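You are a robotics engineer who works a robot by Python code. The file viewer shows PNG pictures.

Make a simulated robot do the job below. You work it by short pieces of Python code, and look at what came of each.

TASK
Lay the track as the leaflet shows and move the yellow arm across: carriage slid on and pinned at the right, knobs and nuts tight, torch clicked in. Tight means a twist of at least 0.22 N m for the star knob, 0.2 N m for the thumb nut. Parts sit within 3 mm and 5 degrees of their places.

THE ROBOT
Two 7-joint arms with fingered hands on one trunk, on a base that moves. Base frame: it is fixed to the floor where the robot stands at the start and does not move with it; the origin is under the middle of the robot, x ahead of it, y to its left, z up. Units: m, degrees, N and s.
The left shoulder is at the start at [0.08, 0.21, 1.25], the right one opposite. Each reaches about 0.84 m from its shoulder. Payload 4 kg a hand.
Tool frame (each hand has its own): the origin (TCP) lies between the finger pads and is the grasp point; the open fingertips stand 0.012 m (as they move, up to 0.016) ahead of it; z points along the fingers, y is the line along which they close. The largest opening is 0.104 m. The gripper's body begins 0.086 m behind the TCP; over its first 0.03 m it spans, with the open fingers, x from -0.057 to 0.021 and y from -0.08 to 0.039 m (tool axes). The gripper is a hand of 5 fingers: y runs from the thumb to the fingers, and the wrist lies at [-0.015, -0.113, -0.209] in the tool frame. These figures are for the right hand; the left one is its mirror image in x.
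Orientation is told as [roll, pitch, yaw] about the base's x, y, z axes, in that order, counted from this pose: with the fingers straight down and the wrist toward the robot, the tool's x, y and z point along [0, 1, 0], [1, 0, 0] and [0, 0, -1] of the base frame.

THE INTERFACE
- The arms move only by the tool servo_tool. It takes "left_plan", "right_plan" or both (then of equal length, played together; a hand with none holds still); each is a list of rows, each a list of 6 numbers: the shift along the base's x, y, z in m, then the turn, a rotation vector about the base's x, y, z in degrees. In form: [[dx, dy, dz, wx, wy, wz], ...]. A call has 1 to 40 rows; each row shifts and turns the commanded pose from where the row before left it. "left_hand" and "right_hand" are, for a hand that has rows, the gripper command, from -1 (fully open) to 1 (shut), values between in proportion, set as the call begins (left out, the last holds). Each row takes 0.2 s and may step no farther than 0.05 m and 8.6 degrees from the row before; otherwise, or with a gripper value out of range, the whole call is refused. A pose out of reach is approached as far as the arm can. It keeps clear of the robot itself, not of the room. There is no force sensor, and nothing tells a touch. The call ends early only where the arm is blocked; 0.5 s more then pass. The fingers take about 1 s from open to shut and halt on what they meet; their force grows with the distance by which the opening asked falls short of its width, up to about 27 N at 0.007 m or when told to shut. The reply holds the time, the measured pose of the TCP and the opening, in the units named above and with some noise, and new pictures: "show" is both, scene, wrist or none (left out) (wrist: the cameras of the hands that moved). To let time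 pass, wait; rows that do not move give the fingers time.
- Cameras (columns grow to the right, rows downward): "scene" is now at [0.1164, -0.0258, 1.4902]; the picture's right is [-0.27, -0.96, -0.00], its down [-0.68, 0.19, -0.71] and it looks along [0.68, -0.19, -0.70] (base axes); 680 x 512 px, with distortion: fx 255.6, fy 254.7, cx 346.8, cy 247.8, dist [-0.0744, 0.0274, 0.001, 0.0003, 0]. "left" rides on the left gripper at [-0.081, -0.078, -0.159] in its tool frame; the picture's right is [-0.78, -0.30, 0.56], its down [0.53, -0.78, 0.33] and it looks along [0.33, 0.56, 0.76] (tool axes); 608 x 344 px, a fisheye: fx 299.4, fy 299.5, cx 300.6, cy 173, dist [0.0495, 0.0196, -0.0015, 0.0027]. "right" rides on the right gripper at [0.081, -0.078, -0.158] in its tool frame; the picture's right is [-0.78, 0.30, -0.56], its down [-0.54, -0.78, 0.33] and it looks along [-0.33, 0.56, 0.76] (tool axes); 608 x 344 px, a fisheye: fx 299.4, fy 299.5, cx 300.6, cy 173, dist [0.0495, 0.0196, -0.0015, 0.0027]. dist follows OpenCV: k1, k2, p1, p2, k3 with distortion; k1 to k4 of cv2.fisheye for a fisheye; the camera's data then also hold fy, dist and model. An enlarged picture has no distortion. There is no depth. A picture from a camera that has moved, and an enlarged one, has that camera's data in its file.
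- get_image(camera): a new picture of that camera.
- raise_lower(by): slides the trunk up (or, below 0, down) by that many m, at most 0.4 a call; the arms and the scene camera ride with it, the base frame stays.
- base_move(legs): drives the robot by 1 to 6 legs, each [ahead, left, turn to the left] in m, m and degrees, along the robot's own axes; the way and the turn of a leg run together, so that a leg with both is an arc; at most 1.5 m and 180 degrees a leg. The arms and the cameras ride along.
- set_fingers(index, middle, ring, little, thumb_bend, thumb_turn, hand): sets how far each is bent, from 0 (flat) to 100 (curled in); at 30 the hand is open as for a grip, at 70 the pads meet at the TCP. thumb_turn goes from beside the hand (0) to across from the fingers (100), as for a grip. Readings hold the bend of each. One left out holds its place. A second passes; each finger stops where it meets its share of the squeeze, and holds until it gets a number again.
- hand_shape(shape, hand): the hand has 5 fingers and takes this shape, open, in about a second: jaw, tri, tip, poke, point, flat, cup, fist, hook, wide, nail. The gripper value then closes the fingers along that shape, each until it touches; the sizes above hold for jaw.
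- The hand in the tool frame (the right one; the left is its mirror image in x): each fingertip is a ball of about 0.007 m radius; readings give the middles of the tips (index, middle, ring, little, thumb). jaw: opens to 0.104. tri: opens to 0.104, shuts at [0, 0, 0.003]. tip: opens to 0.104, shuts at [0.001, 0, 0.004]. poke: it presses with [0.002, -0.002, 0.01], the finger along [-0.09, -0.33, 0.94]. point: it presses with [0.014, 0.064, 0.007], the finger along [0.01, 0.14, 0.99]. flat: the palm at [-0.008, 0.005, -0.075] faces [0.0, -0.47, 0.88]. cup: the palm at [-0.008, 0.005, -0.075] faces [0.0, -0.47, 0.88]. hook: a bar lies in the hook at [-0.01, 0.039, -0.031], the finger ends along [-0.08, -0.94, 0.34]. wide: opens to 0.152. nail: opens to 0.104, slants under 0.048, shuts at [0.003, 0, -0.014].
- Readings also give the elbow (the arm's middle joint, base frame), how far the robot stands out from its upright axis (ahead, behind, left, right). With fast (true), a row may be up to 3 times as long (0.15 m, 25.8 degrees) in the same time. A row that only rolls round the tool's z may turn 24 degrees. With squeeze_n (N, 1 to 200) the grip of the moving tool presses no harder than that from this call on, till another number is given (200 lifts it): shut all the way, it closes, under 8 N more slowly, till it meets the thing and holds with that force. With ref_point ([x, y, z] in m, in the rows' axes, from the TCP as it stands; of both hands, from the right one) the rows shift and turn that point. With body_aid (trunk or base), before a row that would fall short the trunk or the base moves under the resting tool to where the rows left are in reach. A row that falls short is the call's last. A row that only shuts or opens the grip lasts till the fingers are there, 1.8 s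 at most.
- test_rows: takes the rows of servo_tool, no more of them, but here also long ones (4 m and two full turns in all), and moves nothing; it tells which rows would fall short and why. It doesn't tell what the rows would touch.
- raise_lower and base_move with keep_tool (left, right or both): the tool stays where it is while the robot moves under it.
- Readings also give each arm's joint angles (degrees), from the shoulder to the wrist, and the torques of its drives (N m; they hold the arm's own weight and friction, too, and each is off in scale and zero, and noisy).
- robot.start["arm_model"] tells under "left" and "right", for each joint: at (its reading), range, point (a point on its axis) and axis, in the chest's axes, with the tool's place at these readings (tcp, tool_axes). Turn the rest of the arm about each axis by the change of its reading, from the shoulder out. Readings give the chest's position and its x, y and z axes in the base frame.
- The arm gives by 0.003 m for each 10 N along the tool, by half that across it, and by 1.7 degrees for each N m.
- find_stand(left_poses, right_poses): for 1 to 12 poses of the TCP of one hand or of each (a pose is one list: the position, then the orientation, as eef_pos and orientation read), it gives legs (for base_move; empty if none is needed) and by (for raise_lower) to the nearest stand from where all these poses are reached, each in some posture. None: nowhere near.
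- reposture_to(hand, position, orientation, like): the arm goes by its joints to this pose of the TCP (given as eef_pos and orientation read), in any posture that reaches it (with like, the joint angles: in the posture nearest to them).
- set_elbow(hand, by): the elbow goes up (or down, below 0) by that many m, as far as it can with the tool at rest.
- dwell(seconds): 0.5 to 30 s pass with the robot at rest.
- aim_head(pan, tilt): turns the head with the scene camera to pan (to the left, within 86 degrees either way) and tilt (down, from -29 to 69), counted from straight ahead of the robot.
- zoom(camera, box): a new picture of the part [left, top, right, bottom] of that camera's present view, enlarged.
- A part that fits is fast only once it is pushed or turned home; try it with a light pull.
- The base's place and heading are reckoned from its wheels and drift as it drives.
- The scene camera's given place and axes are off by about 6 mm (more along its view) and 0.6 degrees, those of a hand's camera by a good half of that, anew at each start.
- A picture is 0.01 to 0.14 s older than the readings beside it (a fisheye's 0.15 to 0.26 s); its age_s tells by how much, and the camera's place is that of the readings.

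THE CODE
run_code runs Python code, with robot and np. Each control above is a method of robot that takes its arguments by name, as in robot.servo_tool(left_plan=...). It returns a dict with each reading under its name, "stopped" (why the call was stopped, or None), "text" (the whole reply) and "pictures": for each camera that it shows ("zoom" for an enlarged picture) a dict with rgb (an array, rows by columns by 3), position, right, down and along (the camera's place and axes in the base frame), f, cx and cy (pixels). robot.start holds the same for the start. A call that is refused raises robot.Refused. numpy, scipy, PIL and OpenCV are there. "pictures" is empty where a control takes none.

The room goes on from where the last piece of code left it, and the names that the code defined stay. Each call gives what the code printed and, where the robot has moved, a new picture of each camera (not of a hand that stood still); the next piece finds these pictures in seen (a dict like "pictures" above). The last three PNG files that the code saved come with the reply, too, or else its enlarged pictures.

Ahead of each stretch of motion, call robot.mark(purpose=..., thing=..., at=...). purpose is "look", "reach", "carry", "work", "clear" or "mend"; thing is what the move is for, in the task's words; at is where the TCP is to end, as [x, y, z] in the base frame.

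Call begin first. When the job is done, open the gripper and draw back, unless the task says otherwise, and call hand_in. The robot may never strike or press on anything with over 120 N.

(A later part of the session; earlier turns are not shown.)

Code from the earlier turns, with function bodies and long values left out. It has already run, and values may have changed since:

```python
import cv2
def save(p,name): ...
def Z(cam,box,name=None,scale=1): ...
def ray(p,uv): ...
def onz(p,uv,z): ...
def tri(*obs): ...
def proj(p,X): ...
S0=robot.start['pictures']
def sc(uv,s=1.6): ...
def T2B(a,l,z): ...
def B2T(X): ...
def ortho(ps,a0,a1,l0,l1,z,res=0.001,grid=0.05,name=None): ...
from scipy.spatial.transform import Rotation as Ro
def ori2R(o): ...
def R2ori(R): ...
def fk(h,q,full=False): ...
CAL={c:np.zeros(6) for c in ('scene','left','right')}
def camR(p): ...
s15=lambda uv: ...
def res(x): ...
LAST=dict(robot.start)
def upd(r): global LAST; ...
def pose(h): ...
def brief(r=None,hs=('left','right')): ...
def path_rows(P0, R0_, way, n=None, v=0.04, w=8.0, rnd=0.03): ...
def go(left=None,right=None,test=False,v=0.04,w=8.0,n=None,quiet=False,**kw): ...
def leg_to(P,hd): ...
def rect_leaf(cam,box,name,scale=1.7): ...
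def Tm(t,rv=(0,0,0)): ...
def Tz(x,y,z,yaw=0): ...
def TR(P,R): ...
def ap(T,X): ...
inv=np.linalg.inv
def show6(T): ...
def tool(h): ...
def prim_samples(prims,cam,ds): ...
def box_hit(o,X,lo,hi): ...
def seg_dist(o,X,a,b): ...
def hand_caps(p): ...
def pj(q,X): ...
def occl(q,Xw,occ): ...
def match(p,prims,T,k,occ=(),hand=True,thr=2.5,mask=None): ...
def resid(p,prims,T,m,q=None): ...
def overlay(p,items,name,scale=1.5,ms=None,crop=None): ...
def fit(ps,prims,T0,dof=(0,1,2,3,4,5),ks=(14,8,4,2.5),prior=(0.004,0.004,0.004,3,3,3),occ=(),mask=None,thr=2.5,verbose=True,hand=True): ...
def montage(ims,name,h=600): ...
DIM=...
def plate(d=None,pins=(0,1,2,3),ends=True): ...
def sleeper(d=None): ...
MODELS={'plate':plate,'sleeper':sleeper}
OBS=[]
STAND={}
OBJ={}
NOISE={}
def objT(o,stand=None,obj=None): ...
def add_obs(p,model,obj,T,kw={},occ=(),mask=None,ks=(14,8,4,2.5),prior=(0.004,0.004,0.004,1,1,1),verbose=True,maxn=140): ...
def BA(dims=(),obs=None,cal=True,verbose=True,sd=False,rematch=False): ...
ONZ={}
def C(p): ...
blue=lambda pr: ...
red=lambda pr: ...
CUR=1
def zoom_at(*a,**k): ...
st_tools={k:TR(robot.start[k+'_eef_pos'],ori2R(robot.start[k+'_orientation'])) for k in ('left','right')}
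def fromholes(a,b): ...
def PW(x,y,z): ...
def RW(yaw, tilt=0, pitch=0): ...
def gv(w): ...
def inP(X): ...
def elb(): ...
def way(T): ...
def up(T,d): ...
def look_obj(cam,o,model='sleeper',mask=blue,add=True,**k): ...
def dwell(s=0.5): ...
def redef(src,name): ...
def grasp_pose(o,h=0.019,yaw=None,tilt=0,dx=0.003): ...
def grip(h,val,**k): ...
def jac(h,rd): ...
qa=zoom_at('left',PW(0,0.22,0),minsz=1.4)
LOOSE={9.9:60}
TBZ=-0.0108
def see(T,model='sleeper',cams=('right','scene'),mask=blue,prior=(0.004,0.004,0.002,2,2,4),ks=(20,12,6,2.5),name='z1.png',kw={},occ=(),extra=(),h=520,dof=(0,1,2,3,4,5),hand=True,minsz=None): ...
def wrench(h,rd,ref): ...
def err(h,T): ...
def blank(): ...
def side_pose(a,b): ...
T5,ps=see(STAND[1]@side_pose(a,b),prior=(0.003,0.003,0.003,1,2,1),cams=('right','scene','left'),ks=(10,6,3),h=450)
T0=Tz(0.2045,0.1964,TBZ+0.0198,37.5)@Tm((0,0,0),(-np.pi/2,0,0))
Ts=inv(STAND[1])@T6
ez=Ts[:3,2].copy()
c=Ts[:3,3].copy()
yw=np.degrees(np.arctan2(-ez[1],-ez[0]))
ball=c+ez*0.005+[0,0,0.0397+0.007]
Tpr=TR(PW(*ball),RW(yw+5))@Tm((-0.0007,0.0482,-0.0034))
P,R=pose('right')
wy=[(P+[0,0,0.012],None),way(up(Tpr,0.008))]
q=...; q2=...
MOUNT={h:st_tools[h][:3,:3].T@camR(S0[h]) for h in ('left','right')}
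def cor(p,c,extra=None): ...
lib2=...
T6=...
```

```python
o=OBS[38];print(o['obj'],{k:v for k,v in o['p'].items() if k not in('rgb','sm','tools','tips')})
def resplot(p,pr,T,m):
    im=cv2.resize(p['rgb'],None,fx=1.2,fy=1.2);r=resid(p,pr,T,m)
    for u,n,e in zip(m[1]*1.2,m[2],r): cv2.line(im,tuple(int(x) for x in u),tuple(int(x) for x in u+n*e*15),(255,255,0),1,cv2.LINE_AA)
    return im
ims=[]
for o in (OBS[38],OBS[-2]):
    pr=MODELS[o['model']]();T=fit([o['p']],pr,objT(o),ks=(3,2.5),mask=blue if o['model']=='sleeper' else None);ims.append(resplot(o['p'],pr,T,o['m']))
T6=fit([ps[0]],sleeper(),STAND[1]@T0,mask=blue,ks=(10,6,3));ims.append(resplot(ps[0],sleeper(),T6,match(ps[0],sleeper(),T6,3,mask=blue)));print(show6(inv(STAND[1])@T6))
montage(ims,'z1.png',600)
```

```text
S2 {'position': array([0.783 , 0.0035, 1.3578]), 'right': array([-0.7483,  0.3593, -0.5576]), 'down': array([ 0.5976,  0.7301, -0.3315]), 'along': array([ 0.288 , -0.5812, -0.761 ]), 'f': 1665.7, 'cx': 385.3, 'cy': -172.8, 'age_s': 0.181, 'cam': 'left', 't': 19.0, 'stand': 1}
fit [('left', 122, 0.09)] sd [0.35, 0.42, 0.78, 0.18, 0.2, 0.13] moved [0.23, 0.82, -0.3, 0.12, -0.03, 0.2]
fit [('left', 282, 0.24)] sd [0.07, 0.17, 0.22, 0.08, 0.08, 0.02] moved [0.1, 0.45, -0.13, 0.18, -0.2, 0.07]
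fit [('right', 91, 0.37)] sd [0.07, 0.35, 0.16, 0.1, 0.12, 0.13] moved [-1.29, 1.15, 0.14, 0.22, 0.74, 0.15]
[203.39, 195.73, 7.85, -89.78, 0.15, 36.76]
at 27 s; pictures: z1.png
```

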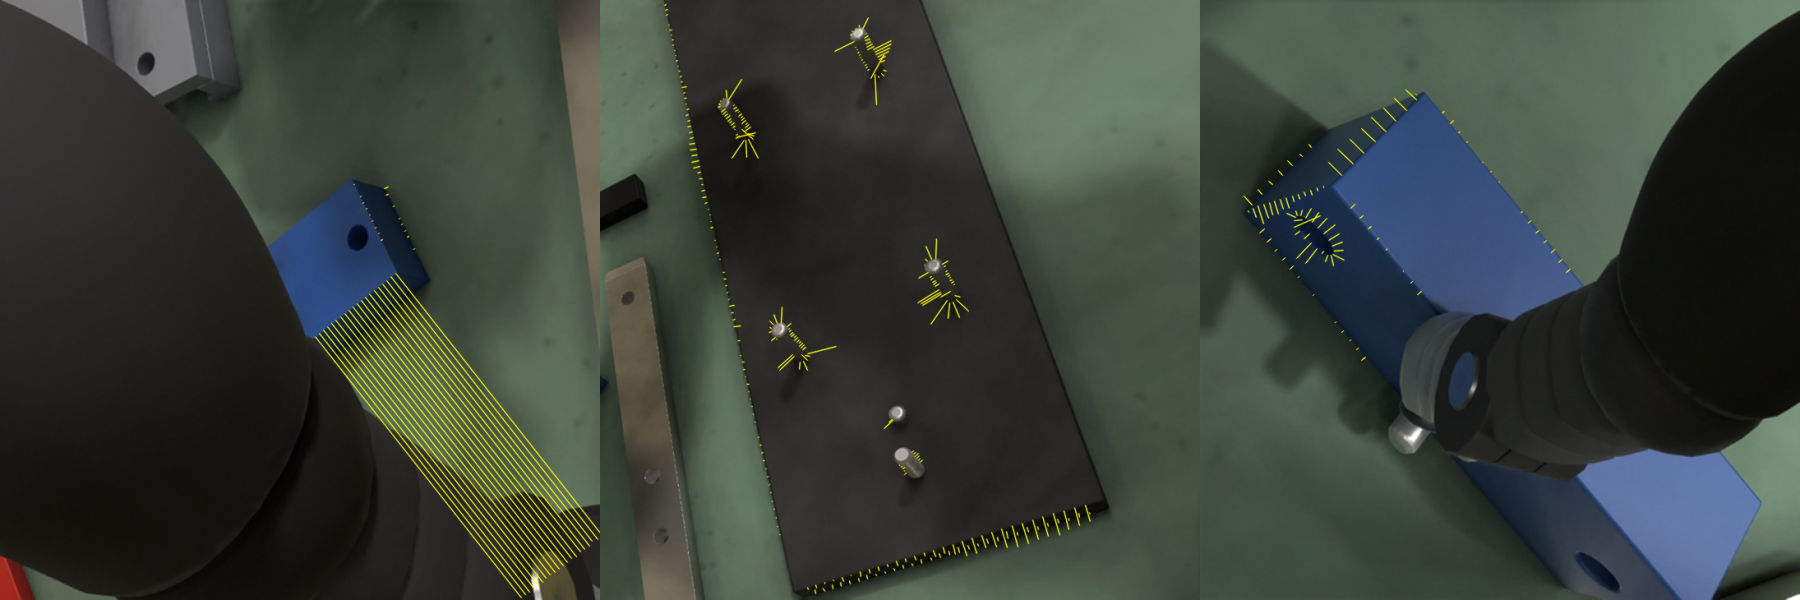

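```python
del OBS[38]
FS={'scene':0.,'left':0.,'right':0.}
_cor=cor
def cor(p,c,extra=None):
    q=_cor(p,c)
    if 'model' not in p and 'cam' in p: q['f']=p['f']*(1+FS[p['cam']])
    return q
def cost():
    t=0
    for o in OBS:
        r=resid(o['p'],MODELS[o['model']](**o['kw']),objT(o),o['m']);t+=np.log1p((r/0.8)**2).sum()*0.64/2.25
    return t+sum(((NOISE[k]/np.r_[[0.00015]*3,[np.radians(0.03)]*3]/LOOSE.get(k[0],1))**2).sum() for k in {(o['p']['t'],o['p']['cam']) for o in OBS})
dm=('pw','pl','pt','px','pr','ph','sl','sw','sh','hr')
_=BA(dims=dm);print(cost())
for cam in FS:
    out=[]
    for e in (-0.003,0,0.003):
        FS[cam]=e;_=BA(dims=dm,verbose=False);out.append(cost())
    pf=np.polyfit([-0.003,0,0.003],out,2);FS[cam]=float(np.clip(-pf[1]/2/pf[0],-0.006,0.006));print(cam,np.round(out,1),FS[cam])
_=BA(dims=dm);print(cost())
for k,v in NOISE.items(): print(k,(v*np.r_[[1000]*3,[57.3]*3]).round(2))
```

```text
BA median px 0.19 worst (0.52, 29)
  scene [-3.52 -1.89  0.51 -0.6   0.1  -0.44] sd [0.6  0.6  0.94 0.04 0.04 0.05]
  left [ 0.14  0.23  7.15 -0.04 -0.09  0.02] sd [0.76 0.56 0.84 0.05 0.05 0.05]
  right [ 1.49 -1.66  0.13  0.32 -0.12  0.14] sd [0.6  0.45 0.83 0.04 0.04 0.05]
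  dims {'pw': (69.55, np.float64(0.03)), 'pl': (344.83, np.float64(0.08)), 'pt': (11.12, np.float64(0.13)), 'px': (37.98, np.float64(0.03)), 'pr': (3.9, np.float64(0.02)), 'ph': (32.48, np.float64(0.14)), 'sl': (45.89, np.float64(0.04)), 'sw': (19.86, np.float64(0.02)), 'sh': (21.51, np.float64(0.06)), 'hr': (4.43, np.float64(0.02))}
  noise max [0.37 0.68 0.3  0.08 0.05 0.04]
709.6415328398725
scene [712.4 709.6 708.7] 0.003076868720020799
left [708.6 708.7 712. ] -0.0015758433642736314
right [723.8 708.2 701.2] 0.003956635264768966
BA median px 0.19 worst (0.47, 29)
  scene [-3.13 -1.94 -1.81 -0.57  0.07 -0.49] sd [0.6  0.6  0.94 0.04 0.04 0.05]
  left [-0.33 -0.6   7.67 -0.12 -0.08 -0.02] sd [0.76 0.56 0.84 0.05 0.05 0.05]
  right [ 1.6  -1.58 -1.11  0.42 -0.11  0.08] sd [0.6  0.45 0.83 0.04 0.04 0.05]
  dims {'pw': (69.54, np.float64(0.03)), 'pl': (344.79, np.float64(0.08)), 'pt': (11.11, np.float64(0.12)), 'px': (37.96, np.float64(0.03)), 'pr': (3.9, np.float64(0.02)), 'ph': (32.5, np.float64(0.14)), 'sl': (45.86, np.float64(0.04)), 'sw': (19.86, np.float64(0.02)), 'sh': (21.52, np.float64(0.06)), 'hr': (4.43, np.float64(0.02))}
  noise max [0.4  0.77 0.22 0.08 0.05 0.04]
700.8115284657898
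(0, 'left') [ 0.17  0.14 -0.09 -0.08  0.04 -0.02]
(0, 'right') [ 0.02 -0.   -0.07 -0.    0.02  0.02]
(0, 'scene') [-0.07  0.01 -0.01  0.01 -0.04  0.01]
(1, 'scene') [-0.01 -0.22  0.07  0.07  0.   -0.01]
(9.9, 'left') [ 2.36  2.09  0.84  0.06 -0.13 -0.01]
(9.9, 'right') [-1.79  0.99 -0.67  0.14  0.    0.09]
(9.9, 'scene') [-0.4   0.77  0.22  0.04  0.05 -0.01]
(14.0, 'right') [-0.3  -0.03  0.2   0.01 -0.04 -0.01]
(14.0, 'scene') [ 0.01  0.06 -0.05 -0.02  0.01  0.  ]
(19.0, 'left') [-0.1  -0.07  0.05  0.05 -0.02  0.02]
(19.0, 'right') [ 0.39 -0.3   0.07  0.04  0.05  0.03]
(19.0, 'scene') [ 0.02  0.05 -0.02 -0.02  0.01 -0.  ]
(22.6, 'right') [-0.1   0.33 -0.2  -0.04 -0.04 -0.04]
(22.6, 'scene') [ 0.02  0.04 -0.01 -0.02  0.01 -0.  ]
(27.4, 'left') [-0.07 -0.06  0.05  0.03 -0.02  0.  ]
(27.4, 'scene') [ 0.02  0.06  0.01 -0.02  0.01 -0.  ]
at 27 s; pictures: none, as the robot has not moved
```

```python
FS.update(scene=0,left=0,right=0);_=BA(dims=dm,verbose=False)
Ts=Tz(0.2034,0.1965,TBZ+0.0198,37.0)@Tm((0,0,0),(-np.pi/2,0,0))
ez=Ts[:3,2].copy();c=Ts[:3,3].copy();c[2]=TBZ;yw=-53.0
ball=c+ez*0.005+[0,0,0.0397+0.007]
Tpr=TR(PW(*ball),RW(yw+5))@Tm((-0.0007,0.0482,-0.0034))
P,R=pose('right')
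robot.mark(purpose='mend',thing='blue sleeper',at=list(Tpr[:3,3]))
r=go(right=[(P+[0,0,0.012],None),way(up(Tpr,0.008))],v=0.015,quiet=True);print('err',err('right',up(Tpr,0.008)));ref=r
r=go(right=[way(up(Tpr,-0.003))],v=0.004,quiet=True);print('err',err('right',Tpr),wrench('right',r,ref),r['right_fingertips'][4]);dwell()
T6,ps=see(STAND[1]@Ts,prior=(0.003,0.003,0.003,1,2,1),cams=('right','scene','left'),ks=(6,3),h=450,dof=(0,2,4))
```

```text
err [ 1.1  -1.89  0.06 -0.35 -0.05  0.08]
err [1.38 0.64 2.26 0.72 0.11 0.18] (array([5.6546, 3.6843, 8.0661]), array([-0.5395,  1.2916, -0.938 ])) [0.0002, -0.0488, 0.003]
fit [('right', 28, 0.86), ('scene', 207, 0.36), ('left', 162, 2.17)] sd [0.05, 0.03, 0.05] moved [0.17, 0.0, 0.25, 0.0, -0.04, -0.0]
at 30 s; pictures: scene, right, z1.png
```

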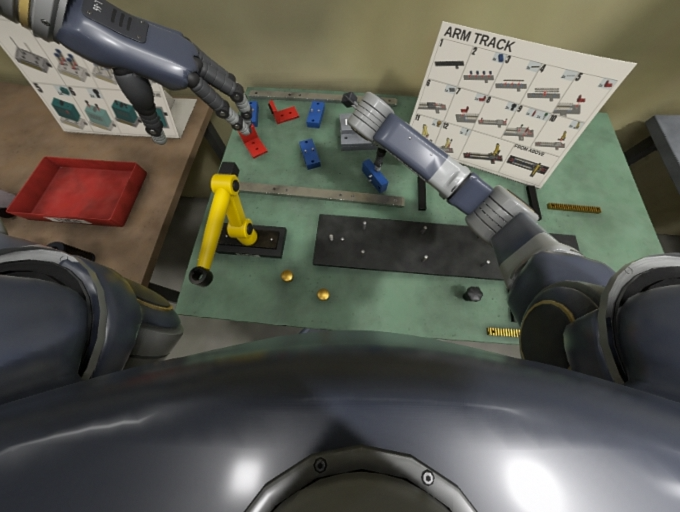

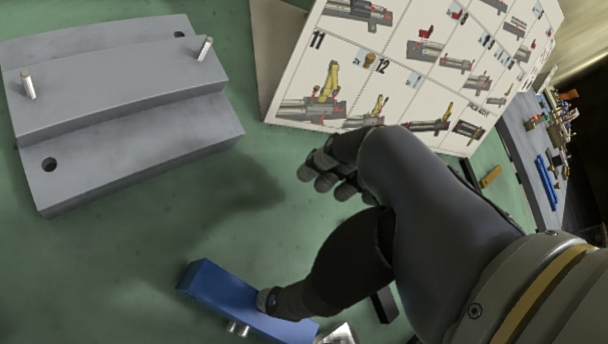

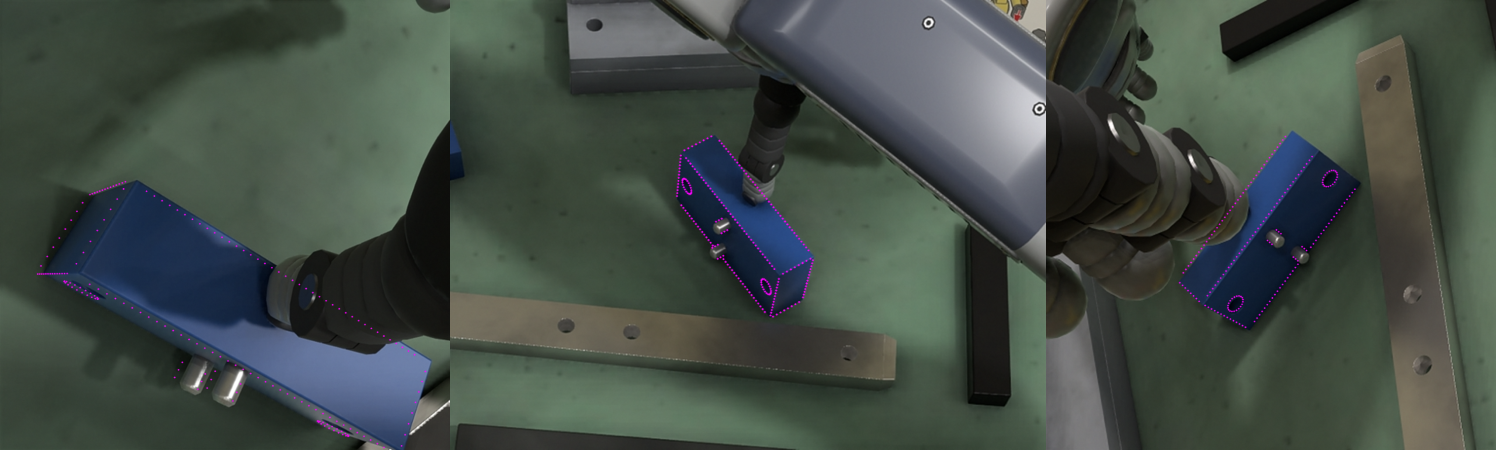

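```python
for p in ps: 
    p['keep']=True
side_ps=ps
u=STAND[1][:3,:3]@(-ez)
def arcpt(a):
    s0,h0=-0.005,0.047;ar=np.radians(a);return u*(s0*np.cos(ar)+h0*np.sin(ar))+np.array([0,0,-s0*np.sin(ar)+h0*np.cos(ar)])
def rows(h,rw,**k):
    r=upd(robot.servo_tool(**{h+'_plan':[[float(x) for x in (list(a)+[0]*(6-len(a)))] for a in rw]},**k))
    if r['stopped']: print(r['text'][:300])
    return r
P0=pose('right')[0]
angs=[0,5,10,15,20]
r=rows('right',[arcpt(b)-arcpt(a) for a,b in zip(angs,angs[1:])]);dwell()
print((pose('right')[0]-P0)*1000,(arcpt(20)-arcpt(0))*1000,wrench('right',LAST,ref),LAST['right_fingertips'][4])
montage([zoom_at(cm,(STAND[1]@Ts)[:3,3])['rgb'] for cm in ('right','scene')],'z1.png',450)
```

```text
[  4.1 -15.4  -6.8] [  5.0389 -15.582   -1.1229] (array([ 0.9587,  1.01  , -0.3792]), array([ 0.0047,  0.3455, -0.3613])) [-0.0006, -0.0468, 0.0039]
at 32 s; pictures: scene, right, z1.png
```

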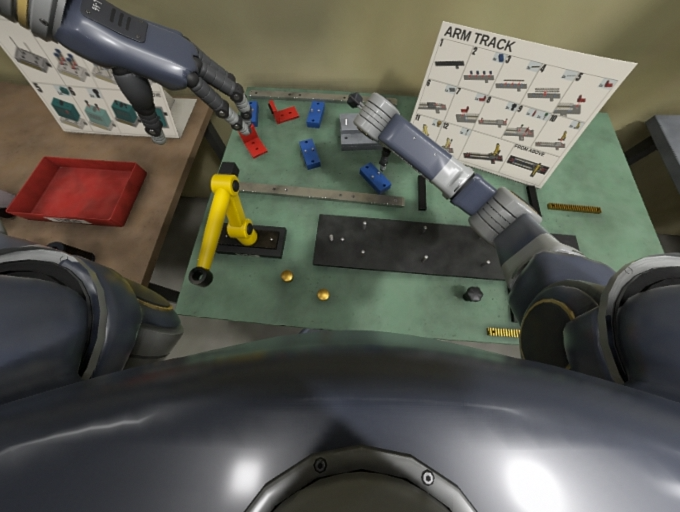

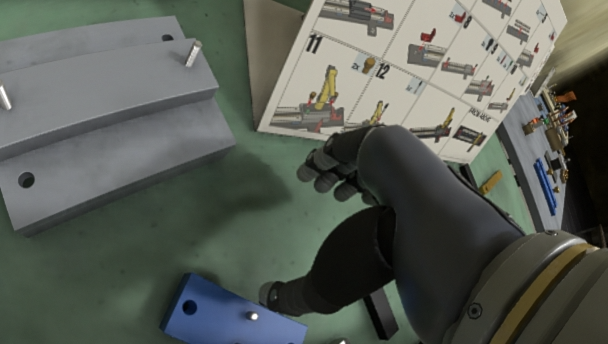

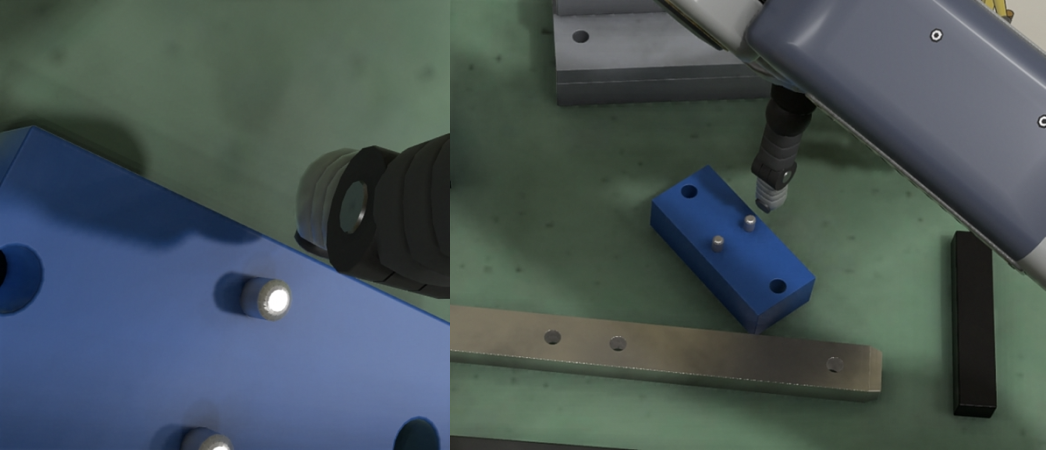

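```python
brief(hs=['right'])
q=zoom_at('scene',(STAND[1]@Ts)[:3,3]);k=513/450;zt=PW(0,0,TBZ+0.0215)[2]
a=inP(onz(C(q),((689-450)*k,191*k),zt));b=inP(onz(C(q),((778-450)*k,286*k),zt));cc=(a+b)/2
OBJ['S1c']=Tz(cc[0],cc[1],TBZ,np.degrees(np.arctan2(a[1]-b[1],a[0]-b[0])));ONZ['S1c']=TBZ
pp=[look_obj(cm,'S1c') for cm in ('scene','left','right')]
def sleeper_side(d=None):
    d=d or DIM;return [('box',(-d['sl'],-d['sh'],0),(d['sl'],0,2*d['sw']),(40,8,14))]
MODELS['side']=sleeper_side
OBJ['S1b']=Tz(0.2034,0.1965,TBZ,37+180);ONZ['S1b']=TBZ
for p in side_ps: add_obs(p,'side','S1b',STAND[1]@OBJ['S1b'],mask=blue,prior=(0.003,0.003,0.002,0.5,0.5,1))
lib2=open('lib2.py').read().replace("    for o in ob:\n        pw[idx['o',o]]","        if s in ZST: pw[idx['s',s]][2]=1/0.0005;pm[idx['s',s]][2]=ZST[s]-S0_[s][2,3]\n    for o in ob:\n        pw[idx['o',o]]");open('lib2.py','w').write(lib2);redef(lib2,'BA');ZST={1:0.8598}
_=BA(dims=dm)
for k,v in NOISE.items():
    if k[0]>10 and k[1]!='scene': print(k,(v*np.r_[[1000]*3,[57.3]*3]).round(2))
print(show6(STAND[1]),show6(OBJ['S1c']))
montage([overlay(p,[(sleeper(),STAND[1]@OBJ['S1c'])],None) for p in pp],'z1.png',400)
```

```text
t 32.2 stopped None base [0.4608, -0.1906, -14.6] chest z 1.2487
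  right [0.9788, -0.4588, 0.8939] [-0.2, 0.2, -66.9] w 0.0796 q [13.1, 51.7, -66.1, 72.5, 9.1, -101.5, 94.4] elb [0.6802, -0.5386, 1.0557]
fit [('scene', 221, 0.11)] sd [0.31, 0.31, 0.56, 0.15, 0.15, 0.1] moved [0.52, -0.69, -0.91, -0.33, -0.09, 0.09]
fit [('left', 183, 0.09)] sd [0.08, 0.28, 0.32, 0.12, 0.22, 0.19] moved [0.33, 0.82, -0.34, -0.33, 0.01, 0.06]
fit [('right', 87, 0.2)] sd [0.04, 0.1, 0.18, 0.23, 0.11, 0.08] moved [-0.89, -0.56, 1.23, -0.54, 0.11, -0.05]
fit [('right', 71, 0.11)] sd [0.07, 0.1, 0.27, 0.13, 0.09, 0.06] moved [1.49, 0.8, -0.45, -0.28, 0.11, 0.29]
fit [('scene', 159, 0.12)] sd [0.42, 0.34, 0.7, 0.1, 0.15, 0.09] moved [-0.96, 0.66, -1.37, 0.39, 0.21, 0.3]
fit [('left', 115, 0.06)] sd [0.21, 0.74, 0.91, 0.13, 0.24, 0.21] moved [-0.55, -1.61, 0.51, 0.59, 0.17, 0.34]
BA median px 0.2 worst (0.53, 29)
  scene [-3.96 -1.57 -0.24 -0.6   0.14 -0.35] sd [0.57 0.48 0.5  0.04 0.04 0.04]
  left [ 0.22 -0.08  6.26  0.04 -0.1   0.12] sd [0.56 0.47 0.5  0.04 0.05 0.05]
  right [ 1.43 -1.29 -0.4   0.29 -0.09  0.24] sd [0.34 0.29 0.43 0.04 0.04 0.05]
  dims {'pw': (69.56, np.float64(0.03)), 'pl': (344.83, np.float64(0.08)), 'pt': (11.12, np.float64(0.12)), 'px': (37.98, np.float64(0.03)), 'pr': (3.9, np.float64(0.03)), 'ph': (32.51, np.float64(0.13)), 'sl': (45.88, np.float64(0.04)), 'sw': (19.86, np.float64(0.02)), 'sh': (21.48, np.float64(0.04)), 'hr': (4.44, np.float64(0.02))}
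  noise max [0.62 0.66 0.27 0.11 0.06 0.04]
(14.0, 'right') [-0.21 -0.11  0.27  0.01 -0.02 -0.03]
(19.0, 'left') [-0.07  0.    0.07  0.01 -0.01  0.02]
(19.0, 'right') [ 0.39 -0.34  0.04  0.05  0.05  0.03]
(22.6, 'right') [ 0.13  0.42 -0.17 -0.03 -0.01 -0.04]
(27.4, 'left') [-0.05  0.01  0.06 -0.   -0.01  0.01]
(30.4, 'left') [-0.03 -0.18 -0.    0.08 -0.01 -0.  ]
(30.4, 'right') [-0.22  0.02 -0.11 -0.01 -0.02  0.02]
(32.2, 'left') [-0.05 -0.06  0.02  0.02 -0.02 -0.  ]
(32.2, 'right') [-0.09  0.04  0.02 -0.   -0.01  0.  ]
[699.32, -522.51, 859.49, -0.03, -0.0, -19.18] [195.96, 202.94, -10.77, -0.07, 0.01, 41.6]
at 32 s; pictures: z1.png
```

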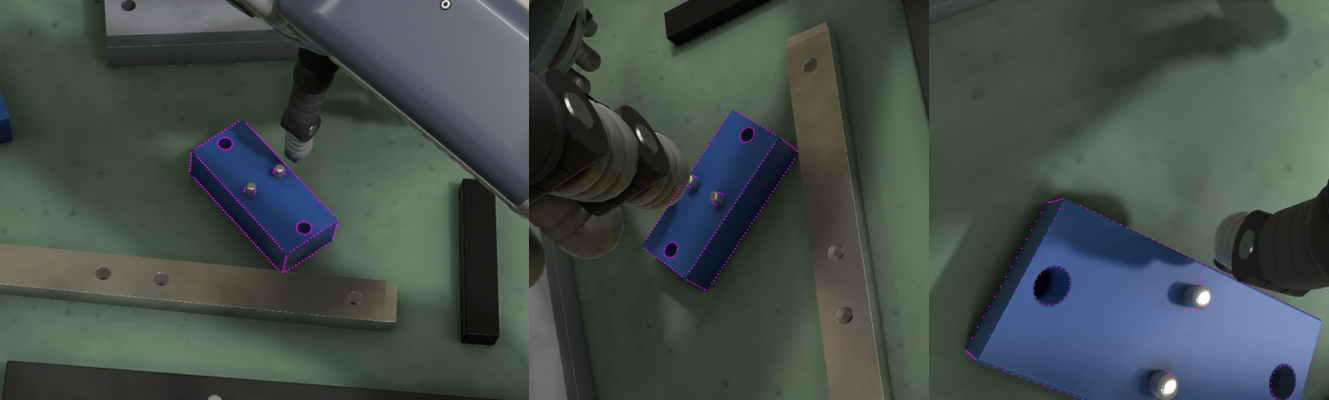

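```python
CMD={h:tool(h) for h in ('left','right')}
def servo(a,**kw):
    r=upd(robot.servo_tool(**a,**kw))
    for k,rw in a.items():
        h=k[:-5];T=CMD[h]
        for x in rw: T=TR(T[:3,3]+x[:3],Ro.from_rotvec(np.radians(x[3:])).as_matrix()@T[:3,:3])
        CMD[h]=T
        if r['stopped']: CMD[h]=tool(h)
    if r['stopped']: print('STOPPED',r['stopped'])
    return r
def go(left=None,right=None,test=False,v=0.04,w=8.0,n=None,quiet=False,meas=False,**kw):
    W={h:x for h,x in (('left',left),('right',right)) if x is not None}
    W={h:[way(y) if isinstance(y,np.ndarray) and y.shape==(4,4) else y for y in (x if isinstance(x,list) else [x])] for h,x in W.items()}
    st=lambda h: pose(h) if meas else way(CMD[h])
    N=max(len(path_rows(*st(h),x,n=n,v=v,w=w)) for h,x in W.items())
    a={h+'_plan':path_rows(*st(h),x,n=N,v=v,w=w) for h,x in W.items()}
    if test:
        t=robot.test_rows(**a);print(N,'rows:',t['text'][:600].split('fingertips')[0]);return t
    r=servo(a,**kw)
    if not quiet:
        for h in W: print(h,'t',r['t'],'err',err(h,CMD[h]).tolist(),'w',r[h+'_width'],'q',r[h+'_joint angles'],'elbow',inP(r[h+'_elbow']).round(3).tolist())
    return r
def rows(h,rw,**k): return servo({h+'_plan':[[float(x) for x in (list(a)+[0]*(6-len(a)))] for a in rw]},**k)
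def grip(h,val,**k):
    r=rows(h,[[0]*6],**{h+'_hand':val},**k);print('grip',r[h+'_width'],r[h+'_bend'],(np.array(r[h+'_fingertips'])*1000).round(1).tolist());return r
def ride(f,**k):
    old={h:tool(h) for h in CMD};r=upd(f(**k));dwell(1.0)
    for h in CMD: CMD[h]=tool(h)@inv(old[h])@CMD[h]
    print('stopped',r['stopped'],'base',LAST['robot x, y, heading'],'chest z',LAST['chest position'][2]);return r
G1=grasp_pose('S1c',h=0.0195,yaw=-48)
robot.mark(purpose='mend',thing='blue sleeper',at=list(G1[:3,3]))
P,R=pose('right');Q=up(G1,0.033)
r=go(right=[(P*0.7+Q[:3,3]*0.3+[0,0,0.006],None),Q,up(G1,0.02)],v=0.02,right_hand=gv(0.066));dwell()
T6,ps=see(STAND[1]@OBJ['S1c'],prior=(0.003,0.003,0.001,.5,.5,2),h=400)
if np.linalg.norm((inv(STAND[1]@OBJ['S1c'])@T6)[:3,3])<0.003:
    ref=LAST;r=go(right=G1,v=0.007);print(wrench('right',r,ref))
```

```text
right t 33.8 err [-1.67, 1.61, 0.48, 0.13, -0.57, -0.32] w 0.0658 q [5.4, 49.4, -66.8, 75.2, 8.0, -108.0, 103.2] elbow [-0.019, 0.009, 0.189]
fit [('right', 103, 0.4), ('scene', 113, 0.33)] sd [0.05, 0.05, 0.09, 0.09, 0.1, 0.05] moved [-1.54, 1.87, 3.42, -0.11, 0.37, 0.17]
at 34 s; pictures: scene, right, z1.png
```

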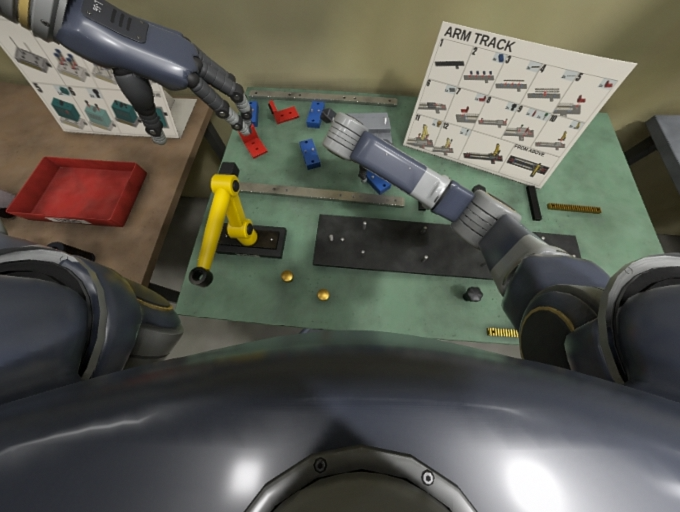

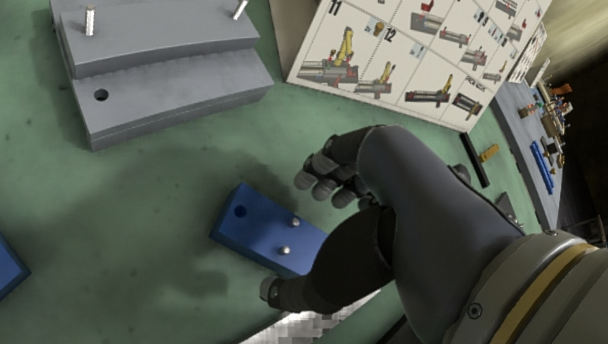

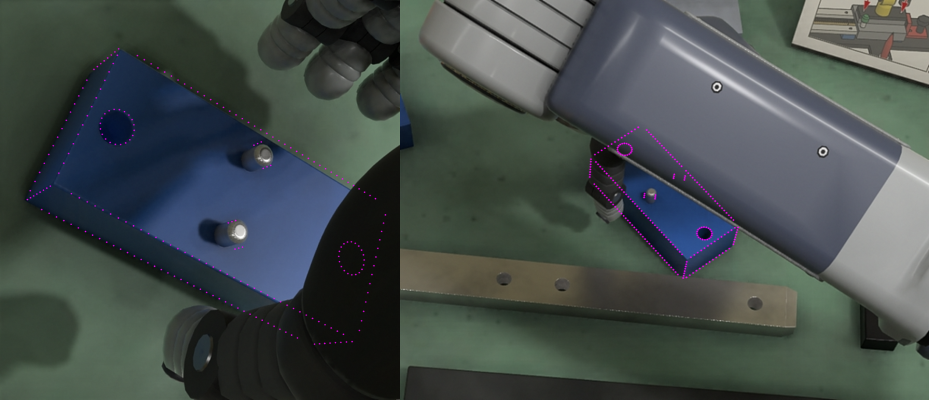

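```python
for p in ps: _=fit([p],sleeper(),STAND[1]@OBJ['S1c'],mask=blue,dof=(0,1,5),ks=(20,12,6,2.5))
_=fit([ps[0]],sleeper(),STAND[1]@OBJ['S1c'],mask=blue,ks=(20,12,6,2.5))
q=look_obj('right','S2',add=False);_=fit([q],sleeper(),STAND[1]@OBJ['S2'],mask=blue,dof=(0,1,5),ks=(20,12,6,2.5))
print(LAST['right_joint angles'],LAST['right_eef_pos'],LAST['right_orientation'],ps[0]['position'],ps[0]['age_s'])
for o in OBS[-30:]:
    p=o['p']
    if p['cam']=='right': print(p['t'],show6(inv(p['tools']['right'])@TR(p['position'],camR(p))))
print(show6(inv(ps[0]['tools']['right'])@TR(ps[0]['position'],camR(ps[0]))))
montage([overlay(p,[(sleeper(),STAND[1]@OBJ['S1c'])],None) for p in ps],'z1.png',500)
```

```text
fit [('right', 142, 0.55)] sd [0.02, 0.02, 0.04] moved [-2.11, 1.19, 0.0, 0.0, 0.0, -0.33]
fit [('scene', 112, 0.08)] sd [0.05, 0.06, 0.12] moved [0.14, -0.1, 0.0, 0.0, 0.0, 0.06]
fit [('right', 140, 0.32)] sd [0.05, 0.08, 0.15, 0.1, 0.1, 0.06] moved [-2.34, 0.88, -0.89, 0.46, 0.08, -0.19]
fit [('right', 25, 0.07)] sd [0.05, 0.07, 0.14] moved [-1.83, -0.06, -0.0, 0.0, 0.0, -0.16]
[5.4, 49.5, -66.8, 75.0, 8.0, -107.9, 103.1] [0.9548, -0.3931, 0.8885] [0.5, -0.3, -67.9] [ 0.9966 -0.2886  1.0477] 0.196
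0 [82.85, -78.08, -158.68, 23.61, 34.02, 159.1]
14.0 [81.32, -79.27, -160.28, 23.64, 33.91, 159.33]
14.0 [81.32, -79.27, -160.28, 23.64, 33.91, 159.33]
14.0 [81.32, -79.27, -160.28, 23.64, 33.91, 159.33]
19.0 [81.64, -79.17, -158.19, 23.42, 33.78, 159.05]
22.6 [81.98, -78.0, -159.7, 23.72, 33.86, 159.15]
22.6 [81.98, -78.0, -159.7, 23.72, 33.86, 159.15]
32.2 [81.2, -79.07, -159.81, 23.83, 33.65, 159.25]
30.4 [81.34, -78.84, -157.95, 23.63, 33.91, 159.05]
[79.43, -80.26, -158.94, 23.71, 34.0, 159.23]
at 34 s; pictures: z1.png
```

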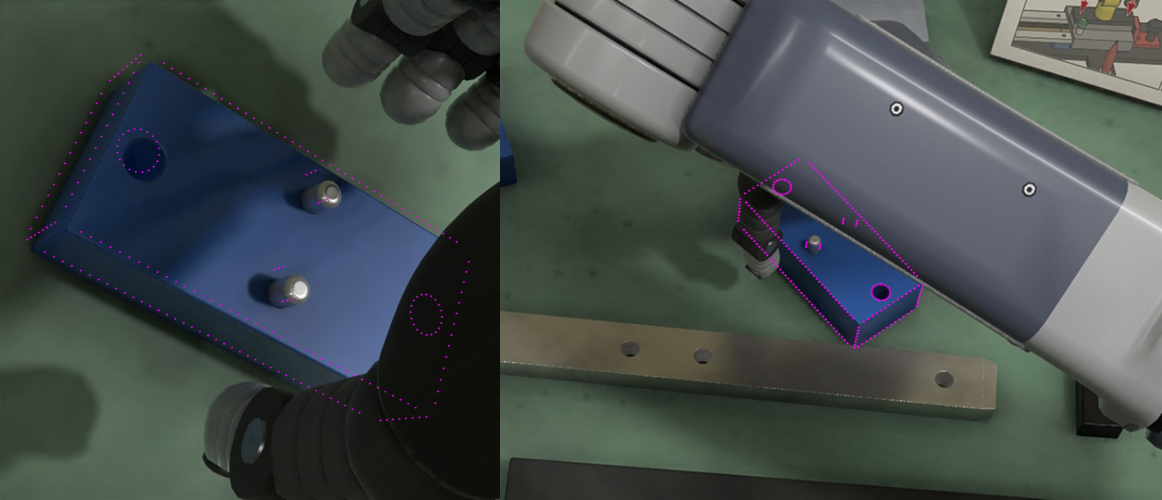

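```python
MT={'right':TR([0.081,-0.078,-0.158],Ro.from_euler('xyz',[23.64,33.9,159.2],degrees=True).as_matrix()),'left':TR([-0.081,-0.078,-0.159],MOUNT['left'])}
def cor(p,c,extra=None):
    q=dict(p)
    if p.get('cam') in MT:
        T=(p['tools'][p['cam']] if 'tools' in p else tool(p['cam']))@MT[p['cam']];P,R=T[:3,3],T[:3,:3]
    else: P,R=np.array(p['position']),camR(p)
    q['position']=P+R@c[:3];R=R@Ro.from_rotvec(c[3:]).as_matrix()
    q['right'],q['down'],q['along']=R.T
    return q
NOISE.clear()
add_obs(ps[0],'sleeper','S1c',STAND[1]@OBJ['S1c'],mask=blue,ks=(20,12,6,2.5));add_obs(ps[1],'sleeper','S1c',STAND[1]@OBJ['S1c'],mask=blue)
ZST={};_=BA(dims=dm)
for k,v in NOISE.items():
    if k[1]!='scene' or k[0]<10: print(k,(v*np.r_[[1000]*3,[57.3]*3]).round(2))
print(show6(STAND[1]),show6(OBJ['S1c']))
```

```text
fit [('right', 146, 0.33)] sd [0.05, 0.07, 0.14, 0.09, 0.1, 0.06] moved [-0.53, -1.02, -1.99, 0.63, 0.01, -0.2]
fit [('scene', 112, 0.09)] sd [0.71, 0.91, 1.82, 0.23, 0.27, 0.15] moved [0.81, -0.75, -1.35, 0.11, -0.17, 0.15]
BA median px 0.21 worst (0.68, 18)
  scene [-3.53 -3.1  -2.29 -0.71  0.09 -0.43] sd [0.57 0.57 0.93 0.04 0.04 0.04]
  left [ 0.06  1.23  5.68 -0.23  0.05 -0.08] sd [0.73 0.52 0.83 0.04 0.05 0.05]
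  right [ 2.24 -1.79 -4.06  0.26 -0.18  0.1 ] sd [0.58 0.42 0.82 0.04 0.04 0.04]
  dims {'pw': (69.5, np.float64(0.03)), 'pl': (344.75, np.float64(0.08)), 'pt': (11.16, np.float64(0.13)), 'px': (37.92, np.float64(0.03)), 'pr': (3.89, np.float64(0.02)), 'ph': (32.59, np.float64(0.13)), 'sl': (45.79, np.float64(0.04)), 'sw': (19.81, np.float64(0.02)), 'sh': (21.51, np.float64(0.04)), 'hr': (4.44, np.float64(0.02))}
  noise max [0.33 0.19 0.19 0.07 0.06 0.08]
(0, 'left') [ 0.   -0.04 -0.06  0.03  0.   -0.  ]
(0, 'right') [-0.06 -0.04  0.01 -0.   -0.02 -0.05]
(0, 'scene') [ 0.02  0.02  0.01 -0.01  0.02  0.01]
(1, 'scene') [ 0.    0.01  0.01  0.02 -0.01  0.02]
(9.9, 'scene') [-0.33  0.04 -0.06 -0.01  0.03 -0.01]
(14.0, 'right') [ 0.13 -0.12 -0.09 -0.01  0.06  0.08]
(19.0, 'left') [ 0.03  0.04  0.05 -0.03  0.01 -0.  ]
(19.0, 'right') [-0.29  0.19  0.19 -0.05 -0.04 -0.03]
(22.6, 'right') [ 0.28 -0.15 -0.08  0.07 -0.   -0.  ]
(27.4, 'left') [ 0.04  0.08  0.01 -0.03  0.01 -0.  ]
(30.4, 'left') [-0.03 -0.1  -0.01  0.04 -0.01  0.  ]
(30.4, 'right') [-0.15  0.05 -0.04 -0.01 -0.01  0.01]
(32.2, 'left') [-0.05  0.03  0.02 -0.02 -0.02  0.  ]
(32.2, 'right') [-0.23 -0.12  0.04  0.02 -0.03  0.02]
(34.3, 'right') [ 0.32  0.18 -0.03 -0.02  0.05 -0.02]
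[699.47, -522.35, 861.59, 0.02, 0.05, -19.08] [195.83, 202.95, -10.82, -0.0, 0.04, 41.57]
at 34 s; pictures: none, as the robot has not moved
```

```python
G1=grasp_pose('S1c',h=0.018,yaw=-48)
ref=LAST;e0=tool('right')[:3,3]-CMD['right'][:3,3]
G1c=G1.copy();G1c[:2,3]-=e0[:2]*0.5
r=go(right=G1c,v=0.007);print(wrench('right',r,ref),err('right',G1))
if abs(err('right',G1)[:3]).max()<3:
    grip('right',1,squeeze_n=12);dwell()
    T6,ps=see(STAND[1]@OBJ['S1c'],prior=(0.003,0.003,0.002,2,2,4),h=500,cams=('right','left'))
    print('in hand',show6(inv(tool('right'))@T6))
```

```text
right t 35.4 err [0.33, 1.26, -0.27, 0.01, -0.69, -0.19] w 0.0658 q [5.2, 47.7, -67.4, 73.0, 6.8, -105.2, 103.9] elbow [-0.024, 0.012, 0.181]
(array([ 0.5984, -0.6085,  1.2511]), array([0.0903, 0.2321, 0.0936])) [ 0.04  0.65 -0.27  0.01 -0.69 -0.19]
grip 0.0357 [58.0, 57.0, 58.0, 61.0, 55.0, 100.0] [[6.2, 24.2, 4.1], [-10.3, 24.4, 3.0], [-26.9, 23.0, 0.1], [-44.3, 21.5, -11.9], [0.7, -27.5, 3.1]]
fit [('right', 103, 0.7), ('left', 134, 0.81)] sd [0.05, 0.07, 0.1, 0.12, 0.12, 0.08] moved [0.04, 1.8, 0.26, 0.21, 0.55, -1.4]
in hand [-3.8, -1.45, 17.43, -179.36, -1.13, 1.2]
at 38 s; pictures: scene, right, z1.png
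```

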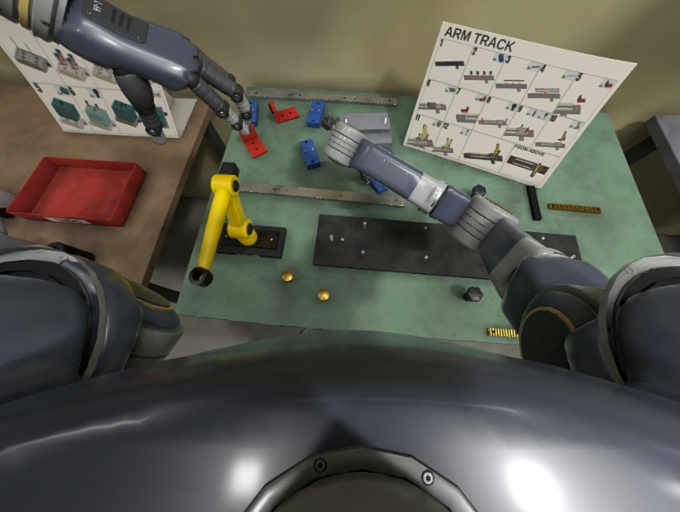

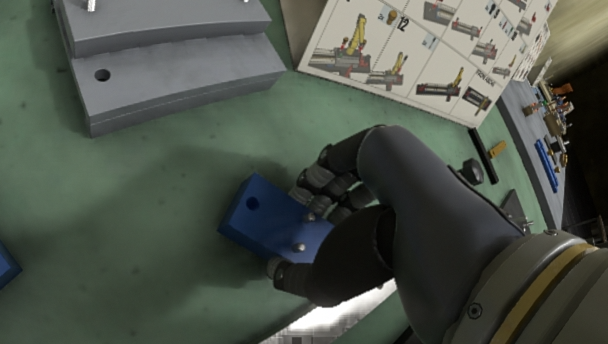

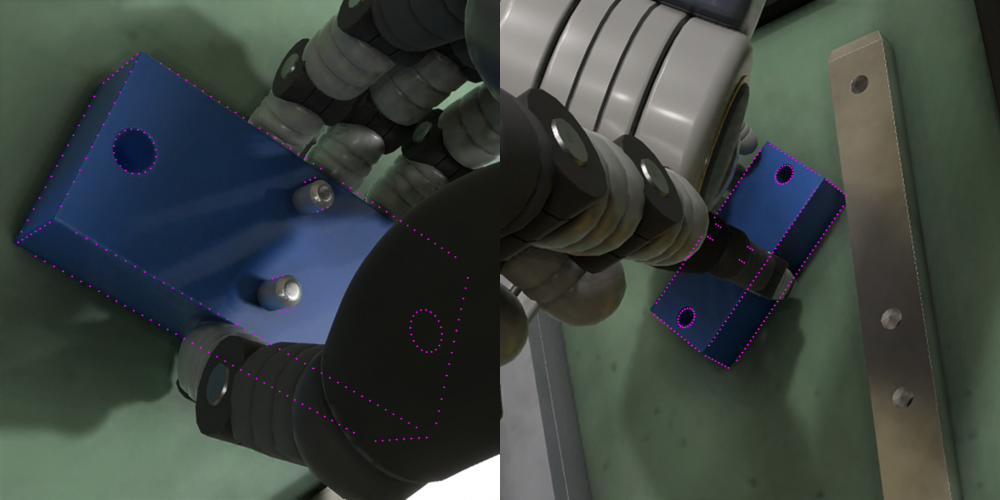

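```python
INH=inv(tool('right'))@T6
def slotT(j,z=0.0): return Tz(0,(1.5-j)*0.15,z,180)
def tool_for(Tobj_plate,inh): return STAND[CUR]@Tobj_plate@inv(inh)
Tt=tool_for(slotT(1,0.042),INH);print(show6(inv(STAND[1])@Tt))
robot.mark(purpose='carry',thing='blue sleeper',at=list(tool_for(slotT(1),INH)[:3,3]))
c0=CMD['right'].copy()
mid=TR((c0[:3,3]+Tt[:3,3])/2,RW(20));mid[2,3]=Tt[2,3]+0.02
wy=[up(c0,0.02),TR(c0[:3,3]+[0,0,0.06],RW(-42)),mid,TR(Tt[:3,3]+[0,0,0.012],RW(85)),Tt]
go(right=wy,test=True)
r=go(right=wy,v=0.03,w=8.4,right_hand=1,squeeze_n=20);dwell();blank()
```

```text
[-3.49, 76.18, 59.52, 179.33, -1.12, -178.79]
20 rows: every row is in reach
right 
right t 42.0 err [0.16, 0.42, 1.36, 0.31, 0.34, -0.32] w 0.0311 q [83.1, 67.2, -104.6, 114.3, 96.1, -66.1, -59.1] elbow [-0.207, -0.244, 0.278]
at 42 s; pictures: scene, right, z0.png
```

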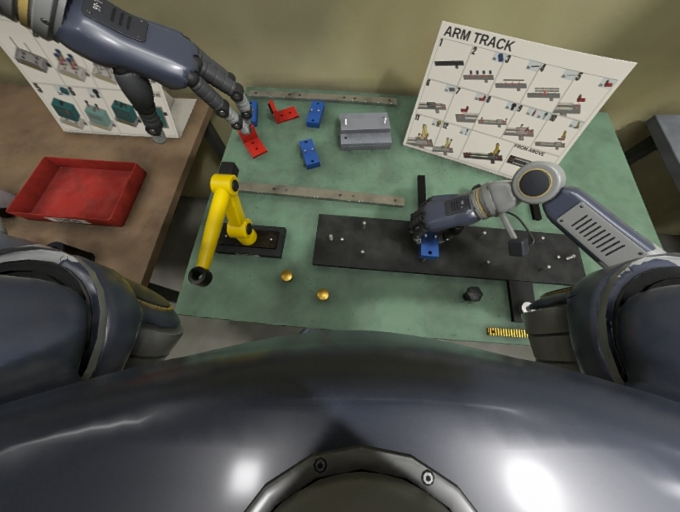

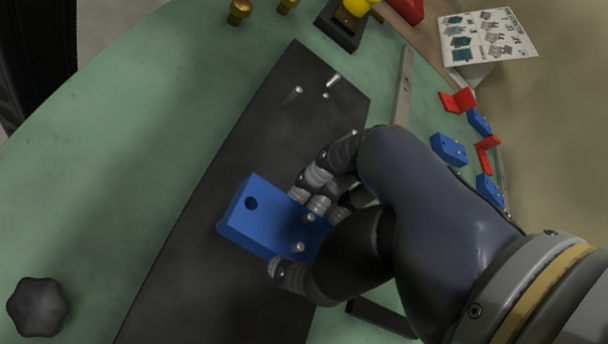

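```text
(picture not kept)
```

```python
lib3=r'''
def relfit(ps,pr,T0,statics,mask=None,ks=(14,7,4,2.5),prior=(0.003,0.003,0.002,3,3,3),cs=(0.0006,0.12),verbose=True,thr=2.5,usefor=None,smask={}):
    """T0: held object's pose in plate frame; statics: list of (prims, pose in plate frame). Returns pose in plate frame."""
    TS=STAND[CUR];cams=sorted({p['cam'] for p in ps});n=6+6*len(cams);x=np.zeros(n)
    pw=1/np.r_[prior[:3],np.radians(prior[3:]),np.tile([cs[0]]*3+[np.radians(cs[1])]*3,len(cams))]
    oT=lambda x:T0@Tm(x[:3],x[3:6])
    def nz(p,x): i=6+6*cams.index(p['cam']);return x[i:i+6]
    for k in ks:
        for c in cams: NOISE[(ps[0]['t'],c)]=nz({'cam':c},x).copy()
        items=[(pr,oT(x))]+list(statics);M=[]
        for p in ps:
            for i,(m_,T) in enumerate(items):
                if i==0 and usefor is not None and not any(p is u for u in usefor): continue
                occ=[(TS@t,q) for j,(q,t) in enumerate(items) if j!=i]
                m=match(p,m_,TS@T,k if i==0 else min(k,8),occ,True,thr,mask if i==0 else smask.get(i-1))
                if len(m[0])>3: M.append((p,i,m,prim_samples(m_,ap(inv(TS@T),C(p)['position']),0)[0][m[0]]))
        sg=max(k/4,0.7)
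        def f(x):
            out=[]
            for p,i,m,P in M:
                q=cor(p,CAL[p['cam']]+nz(p,x));T=TS@(oT(x) if i==0 else items[i][1])
                out.append(((pj(q,ap(T,P))-m[1])*m[2]).sum(1))
            return out
        for it in range(4):
            rs=f(x);r=np.concatenate(rs);J=np.array([(np.concatenate(f(x+1e-6*e))-r)/1e-6 for e in np.eye(n)]).T
            w=1/(1+(r/sg)**2)/max(sg,1.5)**2;H=J.T@(J*w[:,None])+np.diag(pw**2);x=x-np.linalg.solve(H,J.T@(w*r)+pw**2*x)
    for c in cams: NOISE[(ps[0]['t'],c)]=nz({'cam':c},x).copy()
    u=np.r_[[1000]*3,[180/np.pi]*3]
    if verbose:
        print('rel',[(p['cam'][0],i,len(m[0]),round(float(np.median(abs(r))),2)) for (p,i,m,P),r in zip(M,f(x))])
        print('  pose',show6(oT(x)),'sd',(np.sqrt(np.diag(inv(H)))[:6]*u).round(2).tolist(),{c:(nz({'cam':c},x)*u).round(2).tolist() for c in cams})
    global LASTM;LASTM=M
    return oT(x)
'''
open('lib3.py','w').write(lib3);exec(lib3)
DIM.update(kh=0.009)
def hover_pics(h,X,cams=('scene','left'),wide=True):
    ps=[zoom_at(h,X)]
    if wide: ps+=[zoom_at(h,ap(tool(h),[[0.05,0.09,0.06]]),minsz=1.9),zoom_at(h,ap(tool(h),[[0.05,-0.04,0.06]]),minsz=1.7)]
    return ps+[zoom_at(c,X) for c in cams]
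Tw=tool('right')@INH
ps=hover_pics('right',ap(Tw,[[0.046,0,0],[0,0,0.02]]))
ps.append(zoom_at('scene',PW(0,0.24,0)));ps.append(zoom_at('scene',PW(0,-0.2,0)))
To=relfit(ps,sleeper(),inv(STAND[1])@Tw,[(plate(),np.eye(4))],mask=blue)
print('predicted',show6(inv(STAND[1])@Tw))
its=[(sleeper(),STAND[1]@To),(plate(),STAND[1])]
montage([overlay(p,its,None) for p in ps[:3]],'z1.png',520);montage([overlay(p,its,None) for p in ps[3:5]],'z2.png',600)
```

```text
rel [('r', 0, 111, 0.34), ('r', 1, 4, 0.29), ('r', 0, 77, 0.11), ('r', 1, 134, 0.58), ('r', 0, 90, 0.1), ('r', 1, 40, 0.23), ('s', 0, 112, 0.14), ('s', 1, 202, 0.24), ('l', 0, 90, 0.19), ('l', 1, 90, 0.3), ('s', 1, 248, 0.14), ('s', 1, 311, 0.27)]
  pose [-1.15, 74.76, 41.65, -0.1, -0.04, 179.29] sd [0.07, 0.11, 0.22, 0.13, 0.13, 0.08] {'left': [-0.07, 0.12, 0.59, -0.12, 0.02, -0.02], 'right': [-1.14, 0.06, -0.44, 0.01, 0.05, -0.1], 'scene': [-0.38, -0.07, 0.12, -0.01, 0.03, 0.0]}
predicted [0.11, 75.27, 43.34, -0.21, -0.34, 179.58]
at 42 s; pictures: z1.png, z2.png
```

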